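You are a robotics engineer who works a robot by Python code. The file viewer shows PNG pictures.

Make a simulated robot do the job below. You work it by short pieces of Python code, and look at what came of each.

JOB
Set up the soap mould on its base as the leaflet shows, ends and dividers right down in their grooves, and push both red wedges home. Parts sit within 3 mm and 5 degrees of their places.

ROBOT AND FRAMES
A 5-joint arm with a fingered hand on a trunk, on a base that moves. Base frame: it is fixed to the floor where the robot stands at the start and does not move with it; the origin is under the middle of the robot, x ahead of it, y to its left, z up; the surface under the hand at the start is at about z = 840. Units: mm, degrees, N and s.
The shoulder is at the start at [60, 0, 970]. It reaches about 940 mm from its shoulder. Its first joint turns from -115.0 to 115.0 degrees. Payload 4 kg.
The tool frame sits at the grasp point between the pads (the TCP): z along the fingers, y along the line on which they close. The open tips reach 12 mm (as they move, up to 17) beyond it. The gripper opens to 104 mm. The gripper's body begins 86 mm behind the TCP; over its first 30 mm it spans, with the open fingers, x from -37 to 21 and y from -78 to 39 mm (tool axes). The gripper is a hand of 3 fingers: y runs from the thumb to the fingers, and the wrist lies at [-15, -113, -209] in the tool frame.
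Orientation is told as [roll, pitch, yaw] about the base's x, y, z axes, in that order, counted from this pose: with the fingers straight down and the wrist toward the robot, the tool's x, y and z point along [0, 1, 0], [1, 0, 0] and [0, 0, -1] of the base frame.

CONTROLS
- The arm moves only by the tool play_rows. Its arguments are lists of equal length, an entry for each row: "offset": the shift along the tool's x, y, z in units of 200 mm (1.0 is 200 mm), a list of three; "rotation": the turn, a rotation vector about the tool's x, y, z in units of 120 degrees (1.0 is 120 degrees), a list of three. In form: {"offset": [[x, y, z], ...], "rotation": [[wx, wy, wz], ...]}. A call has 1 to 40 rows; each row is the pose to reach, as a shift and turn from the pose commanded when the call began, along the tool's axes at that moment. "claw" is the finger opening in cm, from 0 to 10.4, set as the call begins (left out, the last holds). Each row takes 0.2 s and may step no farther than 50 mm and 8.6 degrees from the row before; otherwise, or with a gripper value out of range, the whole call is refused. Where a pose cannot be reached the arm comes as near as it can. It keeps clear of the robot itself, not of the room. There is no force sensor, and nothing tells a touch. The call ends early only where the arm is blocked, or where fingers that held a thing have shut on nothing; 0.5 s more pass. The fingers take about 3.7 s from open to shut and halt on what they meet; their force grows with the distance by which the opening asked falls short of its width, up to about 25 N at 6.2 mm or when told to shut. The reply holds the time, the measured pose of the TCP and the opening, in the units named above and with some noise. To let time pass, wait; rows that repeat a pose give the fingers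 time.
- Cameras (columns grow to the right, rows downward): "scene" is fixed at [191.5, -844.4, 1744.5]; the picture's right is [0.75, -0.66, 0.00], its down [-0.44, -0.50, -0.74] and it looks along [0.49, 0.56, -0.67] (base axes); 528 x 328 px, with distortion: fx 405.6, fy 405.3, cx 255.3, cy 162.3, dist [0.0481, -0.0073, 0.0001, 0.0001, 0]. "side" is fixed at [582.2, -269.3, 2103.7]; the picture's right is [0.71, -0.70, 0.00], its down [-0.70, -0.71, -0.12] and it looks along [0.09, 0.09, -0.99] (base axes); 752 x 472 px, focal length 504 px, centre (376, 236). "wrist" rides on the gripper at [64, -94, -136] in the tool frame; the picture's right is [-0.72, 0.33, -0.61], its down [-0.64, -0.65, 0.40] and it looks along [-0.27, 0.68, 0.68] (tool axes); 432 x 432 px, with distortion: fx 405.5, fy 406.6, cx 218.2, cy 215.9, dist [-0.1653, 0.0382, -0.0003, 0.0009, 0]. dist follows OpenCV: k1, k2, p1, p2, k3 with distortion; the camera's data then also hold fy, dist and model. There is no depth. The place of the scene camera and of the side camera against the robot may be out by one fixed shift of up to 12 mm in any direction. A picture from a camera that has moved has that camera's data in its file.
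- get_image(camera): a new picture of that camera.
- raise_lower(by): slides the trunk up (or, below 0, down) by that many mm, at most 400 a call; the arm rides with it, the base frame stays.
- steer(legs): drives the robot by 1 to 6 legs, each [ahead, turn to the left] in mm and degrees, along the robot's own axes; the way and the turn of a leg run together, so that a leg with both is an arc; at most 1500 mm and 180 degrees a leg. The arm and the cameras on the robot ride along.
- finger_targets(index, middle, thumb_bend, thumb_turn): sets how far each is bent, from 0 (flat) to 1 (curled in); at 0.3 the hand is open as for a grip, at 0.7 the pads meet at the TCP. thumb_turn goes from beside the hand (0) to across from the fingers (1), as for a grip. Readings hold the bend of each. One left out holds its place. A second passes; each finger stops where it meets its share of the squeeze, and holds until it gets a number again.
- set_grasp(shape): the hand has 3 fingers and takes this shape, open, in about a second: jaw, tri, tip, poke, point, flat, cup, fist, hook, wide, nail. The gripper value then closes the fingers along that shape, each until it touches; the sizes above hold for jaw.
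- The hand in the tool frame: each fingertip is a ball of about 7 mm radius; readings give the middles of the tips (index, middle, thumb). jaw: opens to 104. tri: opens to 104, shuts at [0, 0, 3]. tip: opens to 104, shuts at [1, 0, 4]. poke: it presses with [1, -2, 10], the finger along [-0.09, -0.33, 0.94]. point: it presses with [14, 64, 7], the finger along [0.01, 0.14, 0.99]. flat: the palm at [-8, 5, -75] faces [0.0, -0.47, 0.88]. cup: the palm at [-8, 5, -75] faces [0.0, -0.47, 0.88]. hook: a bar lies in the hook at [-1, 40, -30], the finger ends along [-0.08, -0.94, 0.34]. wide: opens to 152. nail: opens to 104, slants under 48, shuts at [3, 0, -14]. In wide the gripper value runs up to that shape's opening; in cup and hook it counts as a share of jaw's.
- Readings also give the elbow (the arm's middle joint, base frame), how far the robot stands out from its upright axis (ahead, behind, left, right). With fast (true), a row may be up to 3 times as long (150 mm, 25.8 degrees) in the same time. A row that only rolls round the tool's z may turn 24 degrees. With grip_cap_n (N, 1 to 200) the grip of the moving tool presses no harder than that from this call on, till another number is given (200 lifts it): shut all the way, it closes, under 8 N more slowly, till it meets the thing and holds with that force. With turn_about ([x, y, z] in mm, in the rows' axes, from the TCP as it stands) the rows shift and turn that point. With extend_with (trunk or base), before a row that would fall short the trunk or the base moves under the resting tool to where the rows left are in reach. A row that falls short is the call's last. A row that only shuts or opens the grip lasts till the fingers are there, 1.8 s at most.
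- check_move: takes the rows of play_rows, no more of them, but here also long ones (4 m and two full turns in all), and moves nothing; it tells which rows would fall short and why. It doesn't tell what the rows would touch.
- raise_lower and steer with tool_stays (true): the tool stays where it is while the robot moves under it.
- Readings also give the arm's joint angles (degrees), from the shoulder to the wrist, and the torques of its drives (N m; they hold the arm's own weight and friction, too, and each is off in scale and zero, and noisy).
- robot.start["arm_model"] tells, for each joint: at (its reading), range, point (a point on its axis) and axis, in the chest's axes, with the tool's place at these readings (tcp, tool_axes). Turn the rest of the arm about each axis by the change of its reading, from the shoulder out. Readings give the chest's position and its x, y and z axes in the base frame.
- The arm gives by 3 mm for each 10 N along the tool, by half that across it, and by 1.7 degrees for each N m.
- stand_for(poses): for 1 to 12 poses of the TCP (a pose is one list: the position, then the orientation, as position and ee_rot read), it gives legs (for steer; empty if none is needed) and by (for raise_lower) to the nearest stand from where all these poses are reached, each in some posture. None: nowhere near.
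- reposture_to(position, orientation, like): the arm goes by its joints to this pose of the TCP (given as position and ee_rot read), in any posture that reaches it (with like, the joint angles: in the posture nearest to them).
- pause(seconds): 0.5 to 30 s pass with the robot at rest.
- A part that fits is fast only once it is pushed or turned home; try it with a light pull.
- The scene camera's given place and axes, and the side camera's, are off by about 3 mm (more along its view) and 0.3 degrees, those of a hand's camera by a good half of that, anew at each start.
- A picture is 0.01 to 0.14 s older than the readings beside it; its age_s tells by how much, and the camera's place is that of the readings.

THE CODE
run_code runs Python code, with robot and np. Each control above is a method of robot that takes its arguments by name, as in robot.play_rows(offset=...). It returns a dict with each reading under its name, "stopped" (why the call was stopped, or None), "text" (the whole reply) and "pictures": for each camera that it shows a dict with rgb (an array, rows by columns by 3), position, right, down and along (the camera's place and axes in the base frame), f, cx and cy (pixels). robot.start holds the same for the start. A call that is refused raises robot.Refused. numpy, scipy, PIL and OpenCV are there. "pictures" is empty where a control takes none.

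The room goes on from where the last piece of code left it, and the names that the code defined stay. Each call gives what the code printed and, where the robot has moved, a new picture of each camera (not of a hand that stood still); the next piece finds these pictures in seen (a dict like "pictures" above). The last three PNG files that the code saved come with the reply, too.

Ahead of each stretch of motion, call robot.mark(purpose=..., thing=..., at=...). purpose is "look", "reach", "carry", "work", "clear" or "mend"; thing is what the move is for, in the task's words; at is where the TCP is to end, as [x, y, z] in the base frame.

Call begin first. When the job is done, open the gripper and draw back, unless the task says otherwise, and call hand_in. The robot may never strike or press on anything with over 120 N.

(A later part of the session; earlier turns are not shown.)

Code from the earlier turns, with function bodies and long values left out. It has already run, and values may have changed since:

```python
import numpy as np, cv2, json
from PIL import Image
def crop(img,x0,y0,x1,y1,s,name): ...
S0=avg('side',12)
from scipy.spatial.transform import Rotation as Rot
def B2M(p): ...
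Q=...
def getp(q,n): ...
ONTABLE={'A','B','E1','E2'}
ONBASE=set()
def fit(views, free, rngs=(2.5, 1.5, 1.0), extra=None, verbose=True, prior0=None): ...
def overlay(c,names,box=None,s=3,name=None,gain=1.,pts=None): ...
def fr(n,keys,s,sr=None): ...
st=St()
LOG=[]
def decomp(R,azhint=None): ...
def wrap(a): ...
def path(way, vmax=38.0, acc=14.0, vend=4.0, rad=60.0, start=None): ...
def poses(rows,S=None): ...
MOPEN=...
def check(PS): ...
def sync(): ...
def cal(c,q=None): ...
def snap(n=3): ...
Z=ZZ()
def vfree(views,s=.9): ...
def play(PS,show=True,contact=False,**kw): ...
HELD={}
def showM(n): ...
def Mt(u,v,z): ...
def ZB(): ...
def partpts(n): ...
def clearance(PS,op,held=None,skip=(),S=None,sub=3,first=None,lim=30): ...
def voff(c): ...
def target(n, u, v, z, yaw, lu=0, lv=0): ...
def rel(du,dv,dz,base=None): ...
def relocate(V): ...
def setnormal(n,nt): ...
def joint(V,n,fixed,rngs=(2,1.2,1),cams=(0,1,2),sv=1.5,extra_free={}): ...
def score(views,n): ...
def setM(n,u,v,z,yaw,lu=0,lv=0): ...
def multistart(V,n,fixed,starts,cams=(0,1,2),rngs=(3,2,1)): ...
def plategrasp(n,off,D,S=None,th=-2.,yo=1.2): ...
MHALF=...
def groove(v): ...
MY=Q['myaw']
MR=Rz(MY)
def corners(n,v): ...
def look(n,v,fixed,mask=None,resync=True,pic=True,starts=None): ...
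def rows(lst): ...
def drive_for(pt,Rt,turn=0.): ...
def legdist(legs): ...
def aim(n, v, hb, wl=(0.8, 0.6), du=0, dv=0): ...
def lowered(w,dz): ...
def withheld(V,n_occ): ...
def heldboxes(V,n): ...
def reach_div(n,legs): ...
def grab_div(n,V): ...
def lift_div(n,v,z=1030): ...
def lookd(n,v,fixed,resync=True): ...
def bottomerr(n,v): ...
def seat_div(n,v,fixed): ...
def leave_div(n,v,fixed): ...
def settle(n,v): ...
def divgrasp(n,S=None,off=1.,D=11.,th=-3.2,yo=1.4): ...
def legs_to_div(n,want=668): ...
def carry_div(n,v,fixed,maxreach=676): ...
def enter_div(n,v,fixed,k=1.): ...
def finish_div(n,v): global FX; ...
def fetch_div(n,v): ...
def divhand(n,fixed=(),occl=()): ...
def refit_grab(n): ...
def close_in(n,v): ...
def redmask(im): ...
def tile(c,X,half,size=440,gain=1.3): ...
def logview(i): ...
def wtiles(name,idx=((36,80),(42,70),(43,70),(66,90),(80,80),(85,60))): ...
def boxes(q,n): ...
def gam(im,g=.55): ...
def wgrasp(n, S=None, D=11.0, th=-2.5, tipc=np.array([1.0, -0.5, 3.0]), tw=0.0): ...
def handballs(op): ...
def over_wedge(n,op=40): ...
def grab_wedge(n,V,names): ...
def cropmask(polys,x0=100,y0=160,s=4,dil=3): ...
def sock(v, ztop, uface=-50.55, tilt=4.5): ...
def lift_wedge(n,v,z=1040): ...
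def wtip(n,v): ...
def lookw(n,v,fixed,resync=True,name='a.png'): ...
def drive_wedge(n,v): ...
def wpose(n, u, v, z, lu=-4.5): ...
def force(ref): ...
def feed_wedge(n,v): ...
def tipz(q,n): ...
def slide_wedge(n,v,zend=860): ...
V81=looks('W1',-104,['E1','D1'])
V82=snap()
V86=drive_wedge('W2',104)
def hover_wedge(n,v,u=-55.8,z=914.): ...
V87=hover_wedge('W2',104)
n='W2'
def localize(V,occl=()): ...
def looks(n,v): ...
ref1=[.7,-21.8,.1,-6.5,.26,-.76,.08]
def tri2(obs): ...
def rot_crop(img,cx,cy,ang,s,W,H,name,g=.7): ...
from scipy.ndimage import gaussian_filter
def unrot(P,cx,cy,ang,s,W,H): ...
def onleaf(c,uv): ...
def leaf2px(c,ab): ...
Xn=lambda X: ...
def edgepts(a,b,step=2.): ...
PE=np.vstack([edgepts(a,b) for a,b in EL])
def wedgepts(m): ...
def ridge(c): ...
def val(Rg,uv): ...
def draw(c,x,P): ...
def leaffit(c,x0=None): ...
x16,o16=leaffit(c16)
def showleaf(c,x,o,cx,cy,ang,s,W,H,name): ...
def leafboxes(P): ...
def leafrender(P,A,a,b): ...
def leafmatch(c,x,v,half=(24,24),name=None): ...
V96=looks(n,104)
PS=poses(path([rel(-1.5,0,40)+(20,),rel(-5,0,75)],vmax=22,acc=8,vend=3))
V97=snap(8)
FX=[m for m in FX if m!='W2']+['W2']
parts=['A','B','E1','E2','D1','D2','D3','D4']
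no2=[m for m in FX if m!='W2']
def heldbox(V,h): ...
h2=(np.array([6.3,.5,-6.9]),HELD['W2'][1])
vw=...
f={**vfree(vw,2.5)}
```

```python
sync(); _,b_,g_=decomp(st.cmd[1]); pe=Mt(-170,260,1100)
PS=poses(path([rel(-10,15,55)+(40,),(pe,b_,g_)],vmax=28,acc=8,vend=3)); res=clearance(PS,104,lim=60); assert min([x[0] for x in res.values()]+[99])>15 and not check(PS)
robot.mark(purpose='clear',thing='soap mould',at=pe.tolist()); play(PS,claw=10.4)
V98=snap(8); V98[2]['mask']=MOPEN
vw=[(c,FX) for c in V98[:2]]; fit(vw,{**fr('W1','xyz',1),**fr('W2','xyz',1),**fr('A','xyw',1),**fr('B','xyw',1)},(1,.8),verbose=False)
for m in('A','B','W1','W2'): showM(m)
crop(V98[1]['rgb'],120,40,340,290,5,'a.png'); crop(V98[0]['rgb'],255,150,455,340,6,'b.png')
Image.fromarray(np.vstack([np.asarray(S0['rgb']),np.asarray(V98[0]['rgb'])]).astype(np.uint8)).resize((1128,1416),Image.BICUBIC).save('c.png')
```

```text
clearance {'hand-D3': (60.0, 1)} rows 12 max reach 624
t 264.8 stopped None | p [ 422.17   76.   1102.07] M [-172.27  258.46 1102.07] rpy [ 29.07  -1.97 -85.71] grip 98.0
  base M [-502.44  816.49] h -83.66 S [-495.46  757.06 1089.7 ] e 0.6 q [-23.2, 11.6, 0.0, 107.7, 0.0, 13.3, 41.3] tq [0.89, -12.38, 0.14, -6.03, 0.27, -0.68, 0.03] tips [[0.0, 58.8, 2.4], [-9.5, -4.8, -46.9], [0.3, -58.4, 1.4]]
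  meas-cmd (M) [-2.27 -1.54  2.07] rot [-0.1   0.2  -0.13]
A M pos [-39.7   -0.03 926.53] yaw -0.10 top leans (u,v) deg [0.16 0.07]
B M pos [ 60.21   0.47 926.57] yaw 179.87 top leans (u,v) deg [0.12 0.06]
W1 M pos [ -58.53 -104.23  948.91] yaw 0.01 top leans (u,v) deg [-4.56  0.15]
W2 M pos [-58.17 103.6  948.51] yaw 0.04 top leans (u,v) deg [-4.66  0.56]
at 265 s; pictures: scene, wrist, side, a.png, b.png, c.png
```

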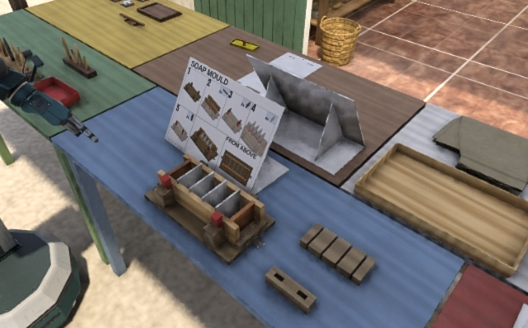

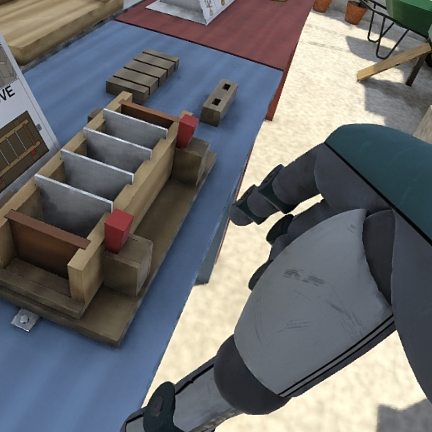

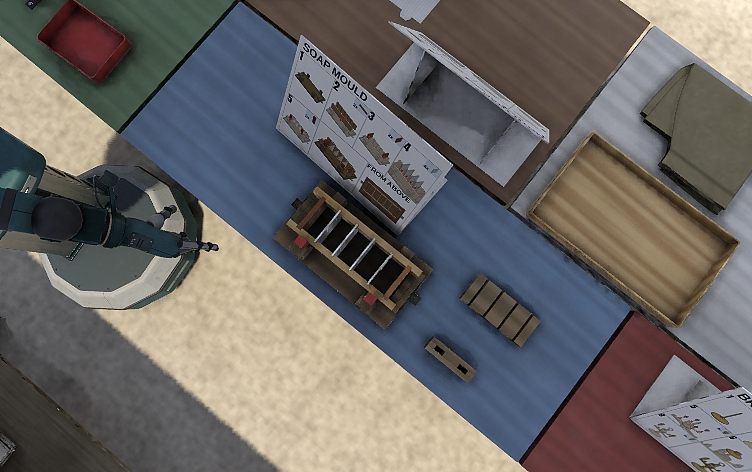

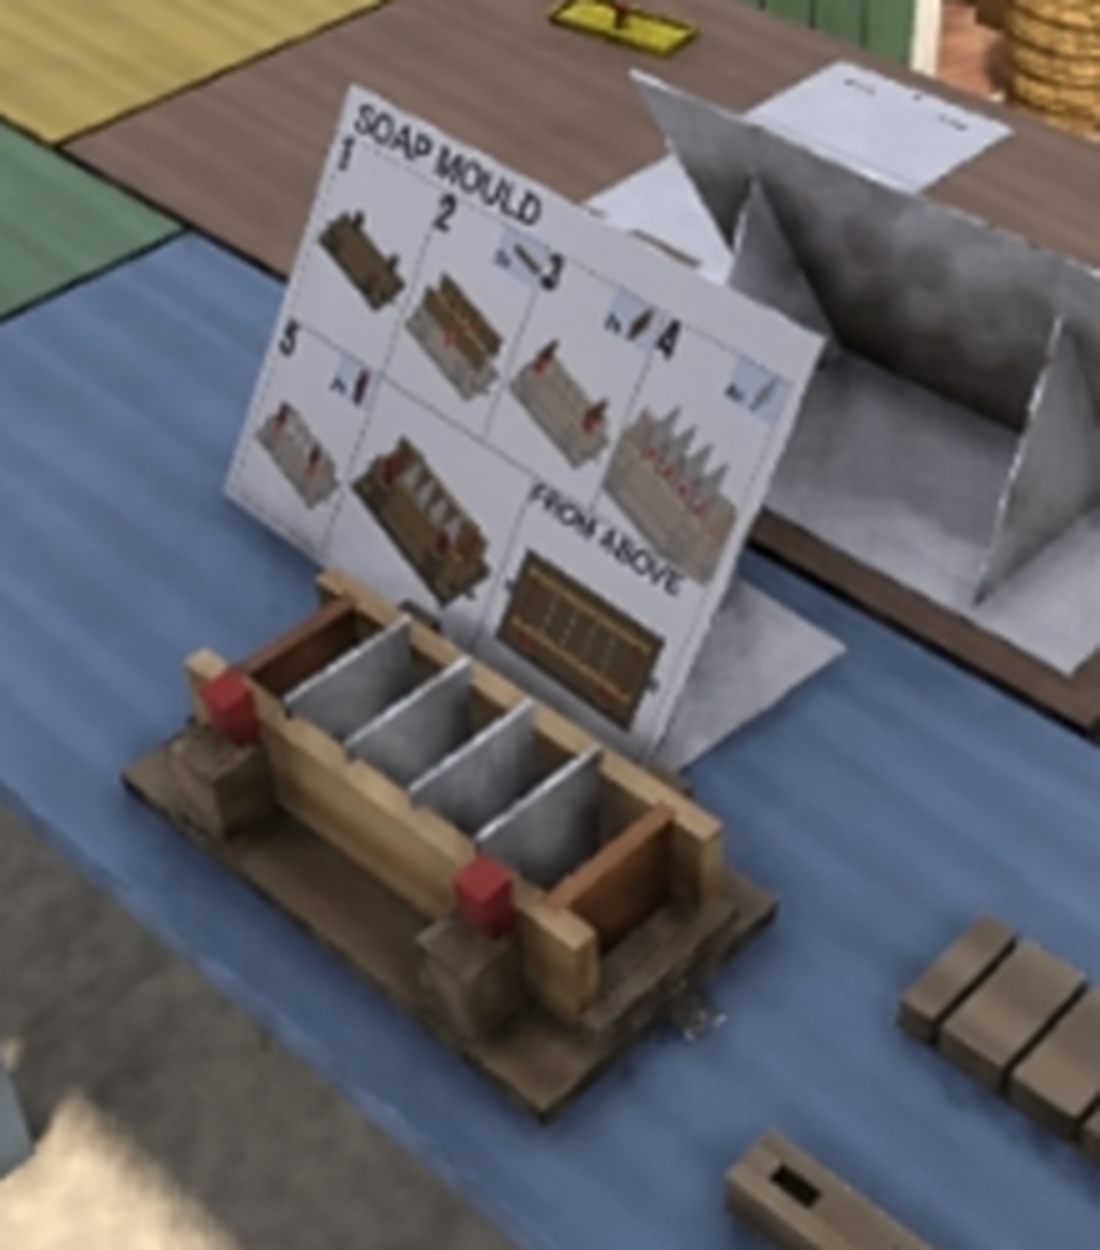

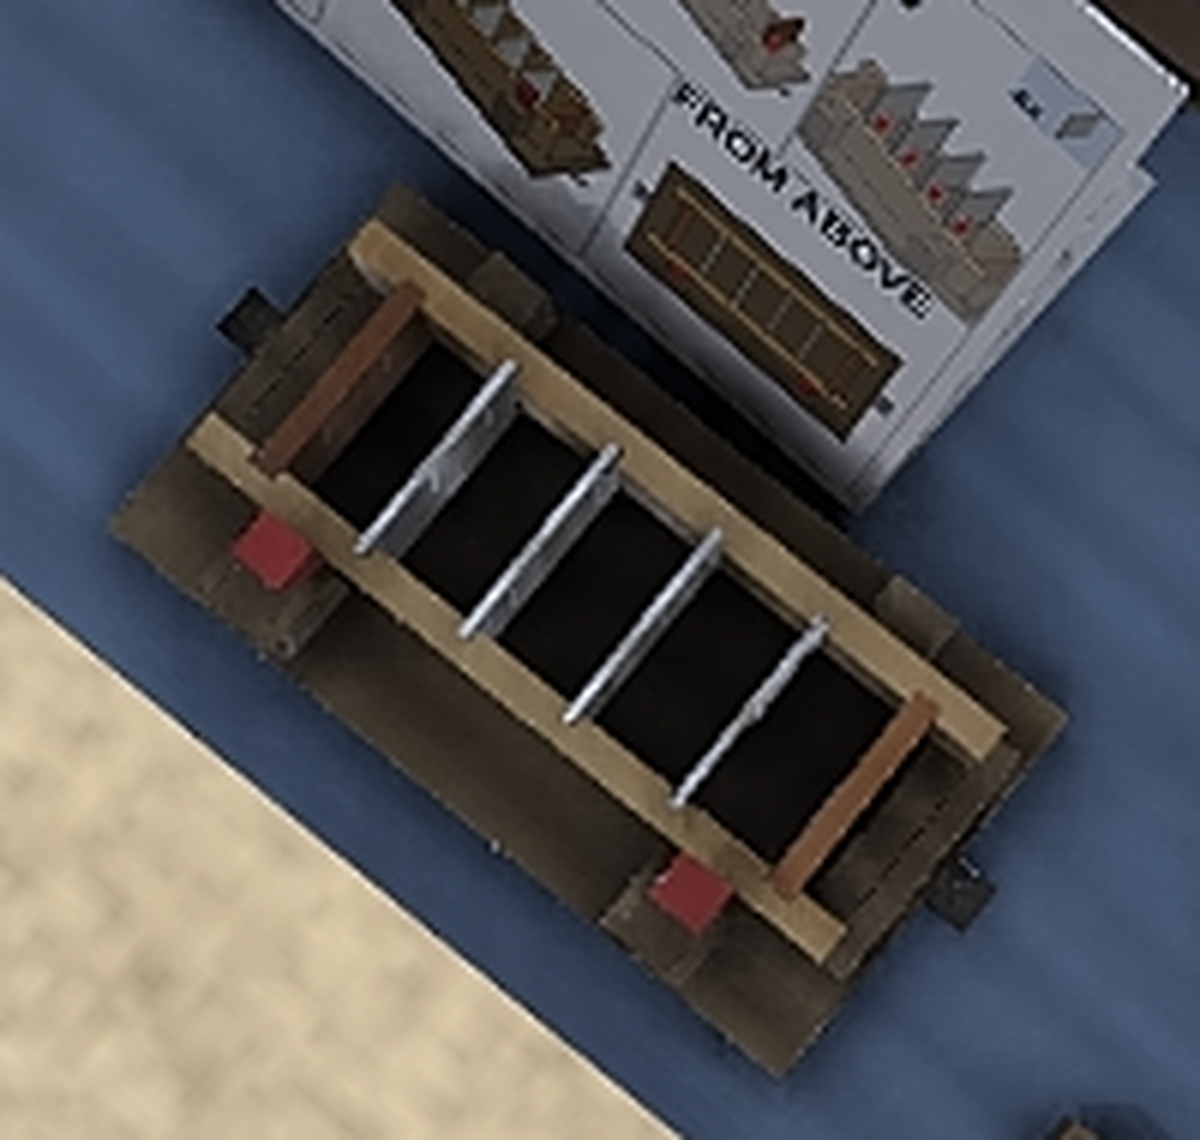

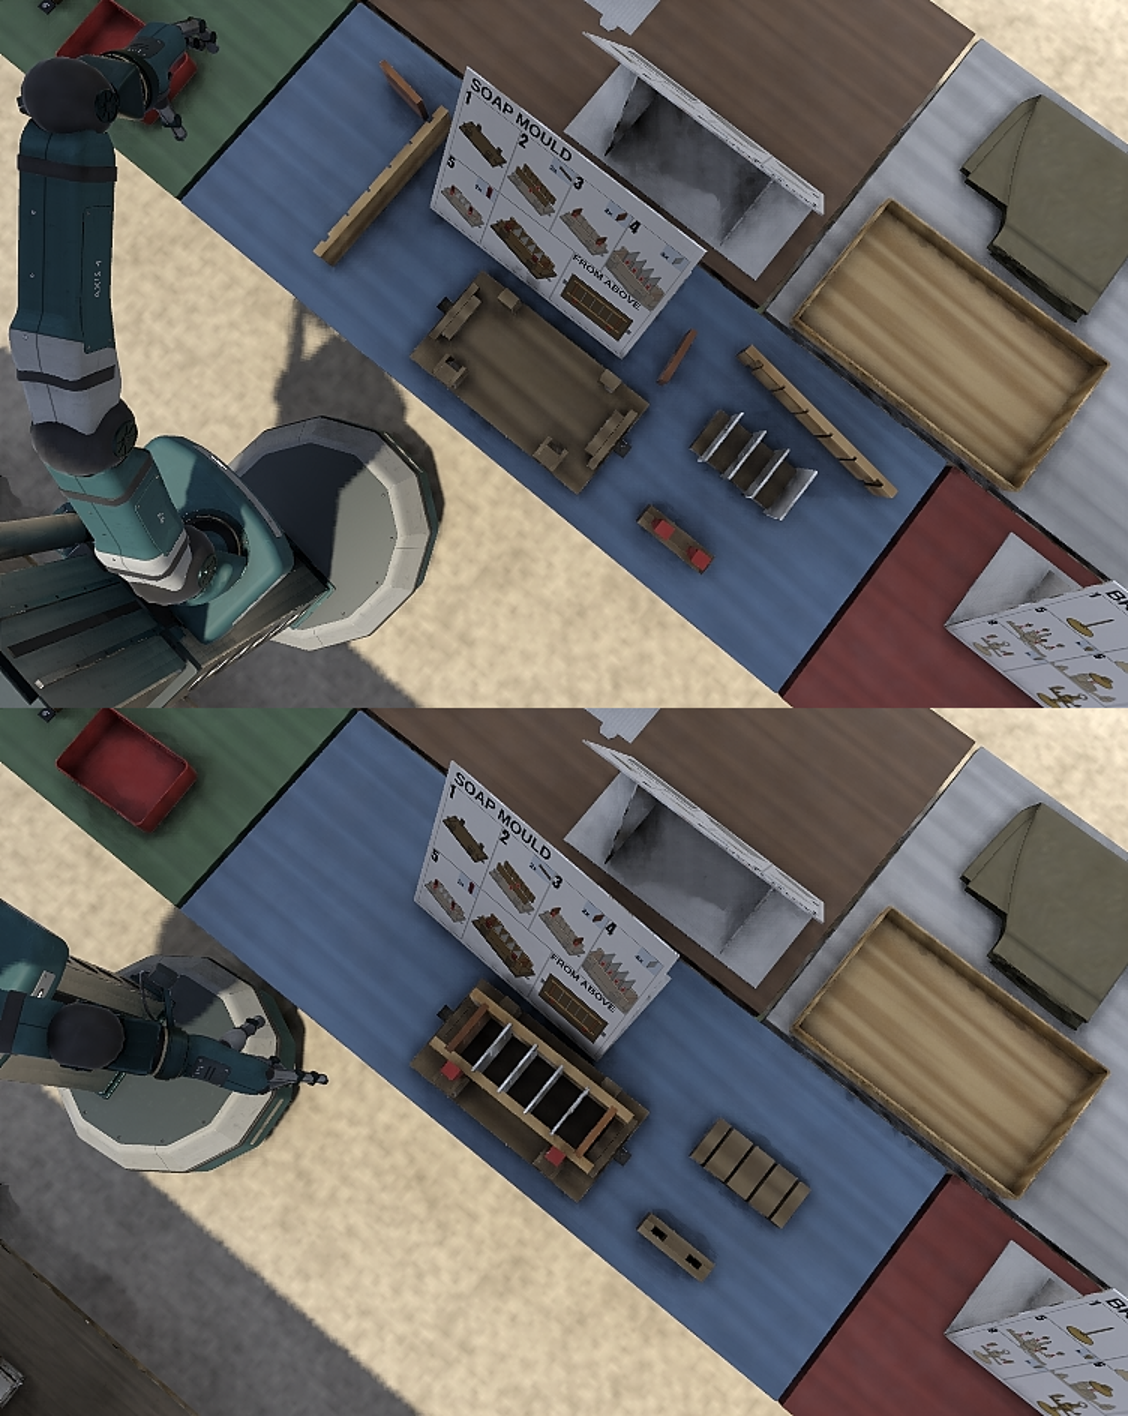

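```python
QG=dict(Q); print(localize(V98))
def lum(c): return dict(c,rgb=np.repeat((np.asarray(c['rgb'],float)@[.3,.59,.11])[...,None],3,2))
base=[(V98[2],FX),(V97[2],FX),(V96[2],FX),(dict(V87[2],occl=heldbox(V87,h2)),no2),(dict(V86[2],occl=heldbox(V86,h2)),no2),(V82[2],no2),(V81[2],no2),(V98[0],FX),(V98[1],FX)]
for nm,vw in(('colour',base),('luminance',[(lum(c),x) for c,x in base])):
    Q.update(QG); localize(V98); f={**vfree(vw,2.5),'WT':.5,'WW':.5,'ph':1,'DT':.3,'ST':.3,'SH':.5}
    for m in parts+['W1','W2']: f.update(fr(m,'xyz',3))
    fit(vw,f,(1.,.8),prior0=Z,verbose=False)
    print(nm,{m:round(Q[m+'.z'],2) for m in parts+['W1','W2']},'socket',round(ZB()+Q['ph'],2),{k:round(Q[k],2) for k in('WT','WW','DT','ST','SH')},[B2M(getp(Q,m)[0]).round(2) for m in('W1','W2')])
overlay(V98[2],FX,(0,70,240,360),4.5,'a.png',1.3)
for i in(55,70):
    c=cal(dict(LOG[i][1],cam='wrist')); Rg=gaussian_filter(ridge(c),2); x=x16.copy()
    best=max(((val(Rg,draw(c,x16+np.r_[np.zeros(6),a,b,0,0,0],PE)).sum(),a,b) for a in np.arange(-4,4.1,.5) for b in np.arange(-4,4.1,.5))); x[6:8]+=best[1:]; leafmatch(c,x,-104)
```

```text
[-0.48  1.71  0.35]
colour {'A': 926.59, 'B': 926.62, 'E1': 926.82, 'E2': 926.92, 'D1': 940.7, 'D2': 940.74, 'D3': 940.7, 'D4': 940.52, 'W1': 948.96, 'W2': 948.48} socket 911.08 {'WT': 10.61, 'WW': 11.77, 'DT': 1.9, 'ST': 7.88, 'SH': 69.6} [array([ -58.74, -103.93,  948.96]), array([-58.39, 103.33, 948.48])]
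luminance {'A': 926.46, 'B': 926.49, 'E1': 926.76, 'E2': 926.87, 'D1': 940.6, 'D2': 940.62, 'D3': 940.62, 'D4': 940.41, 'W1': 948.88, 'W2': 948.35} socket 910.98 {'WT': 10.61, 'WW': 11.75, 'DT': 1.9, 'ST': 7.88, 'SH': 69.6} [array([ -58.73, -103.86,  948.88]), array([-58.37, 103.32, 948.35])]
{'wz': np.float64(951.56), 'wt': np.float64(10.76), 'ww': np.float64(11.63), 'wu': np.float64(0.19), 'dh': np.float64(83.68), 'k1': np.float64(-50.6)} sd wz 0.14 rms 3.5 [ 0.5 -0.  -0.2  0.1  0.1  1.  -0.   0.3]
{'wz': np.float64(951.95), 'wt': np.float64(10.74), 'ww': np.float64(11.58), 'wu': np.float64(0.0), 'dh': np.float64(84.27), 'k1': np.float64(-50.18)} sd wz 0.15 rms 3.3 [ 0.4 -0.  -0.3  0.1  0.   0.8 -0.3  0.4]
at 265 s; pictures: a.png
```

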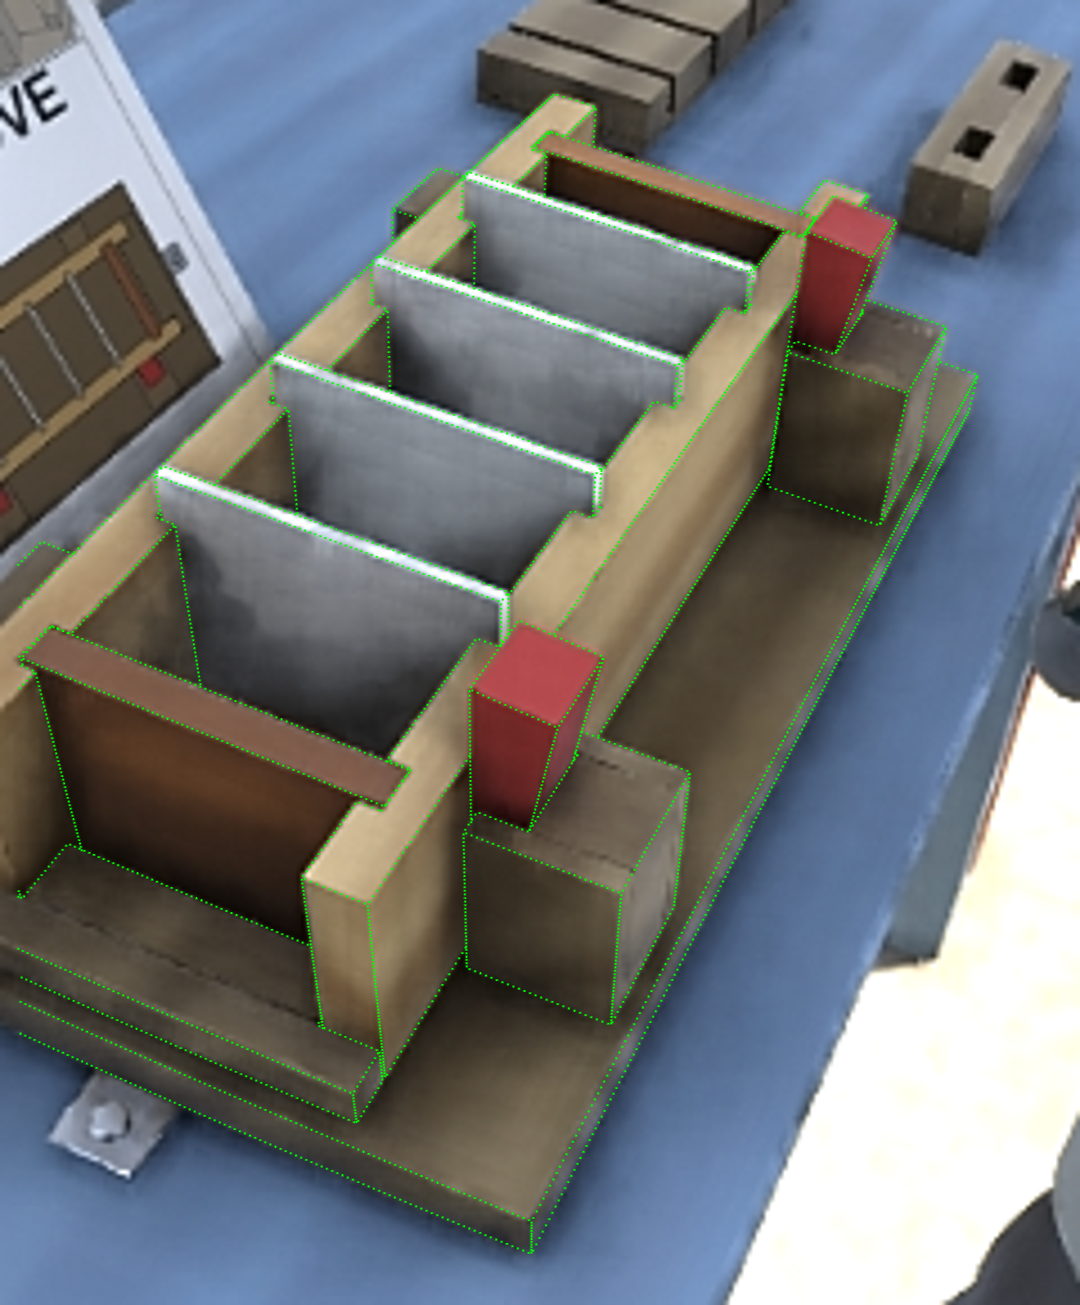

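Request:
hand_in()

```text
Handed in.
```

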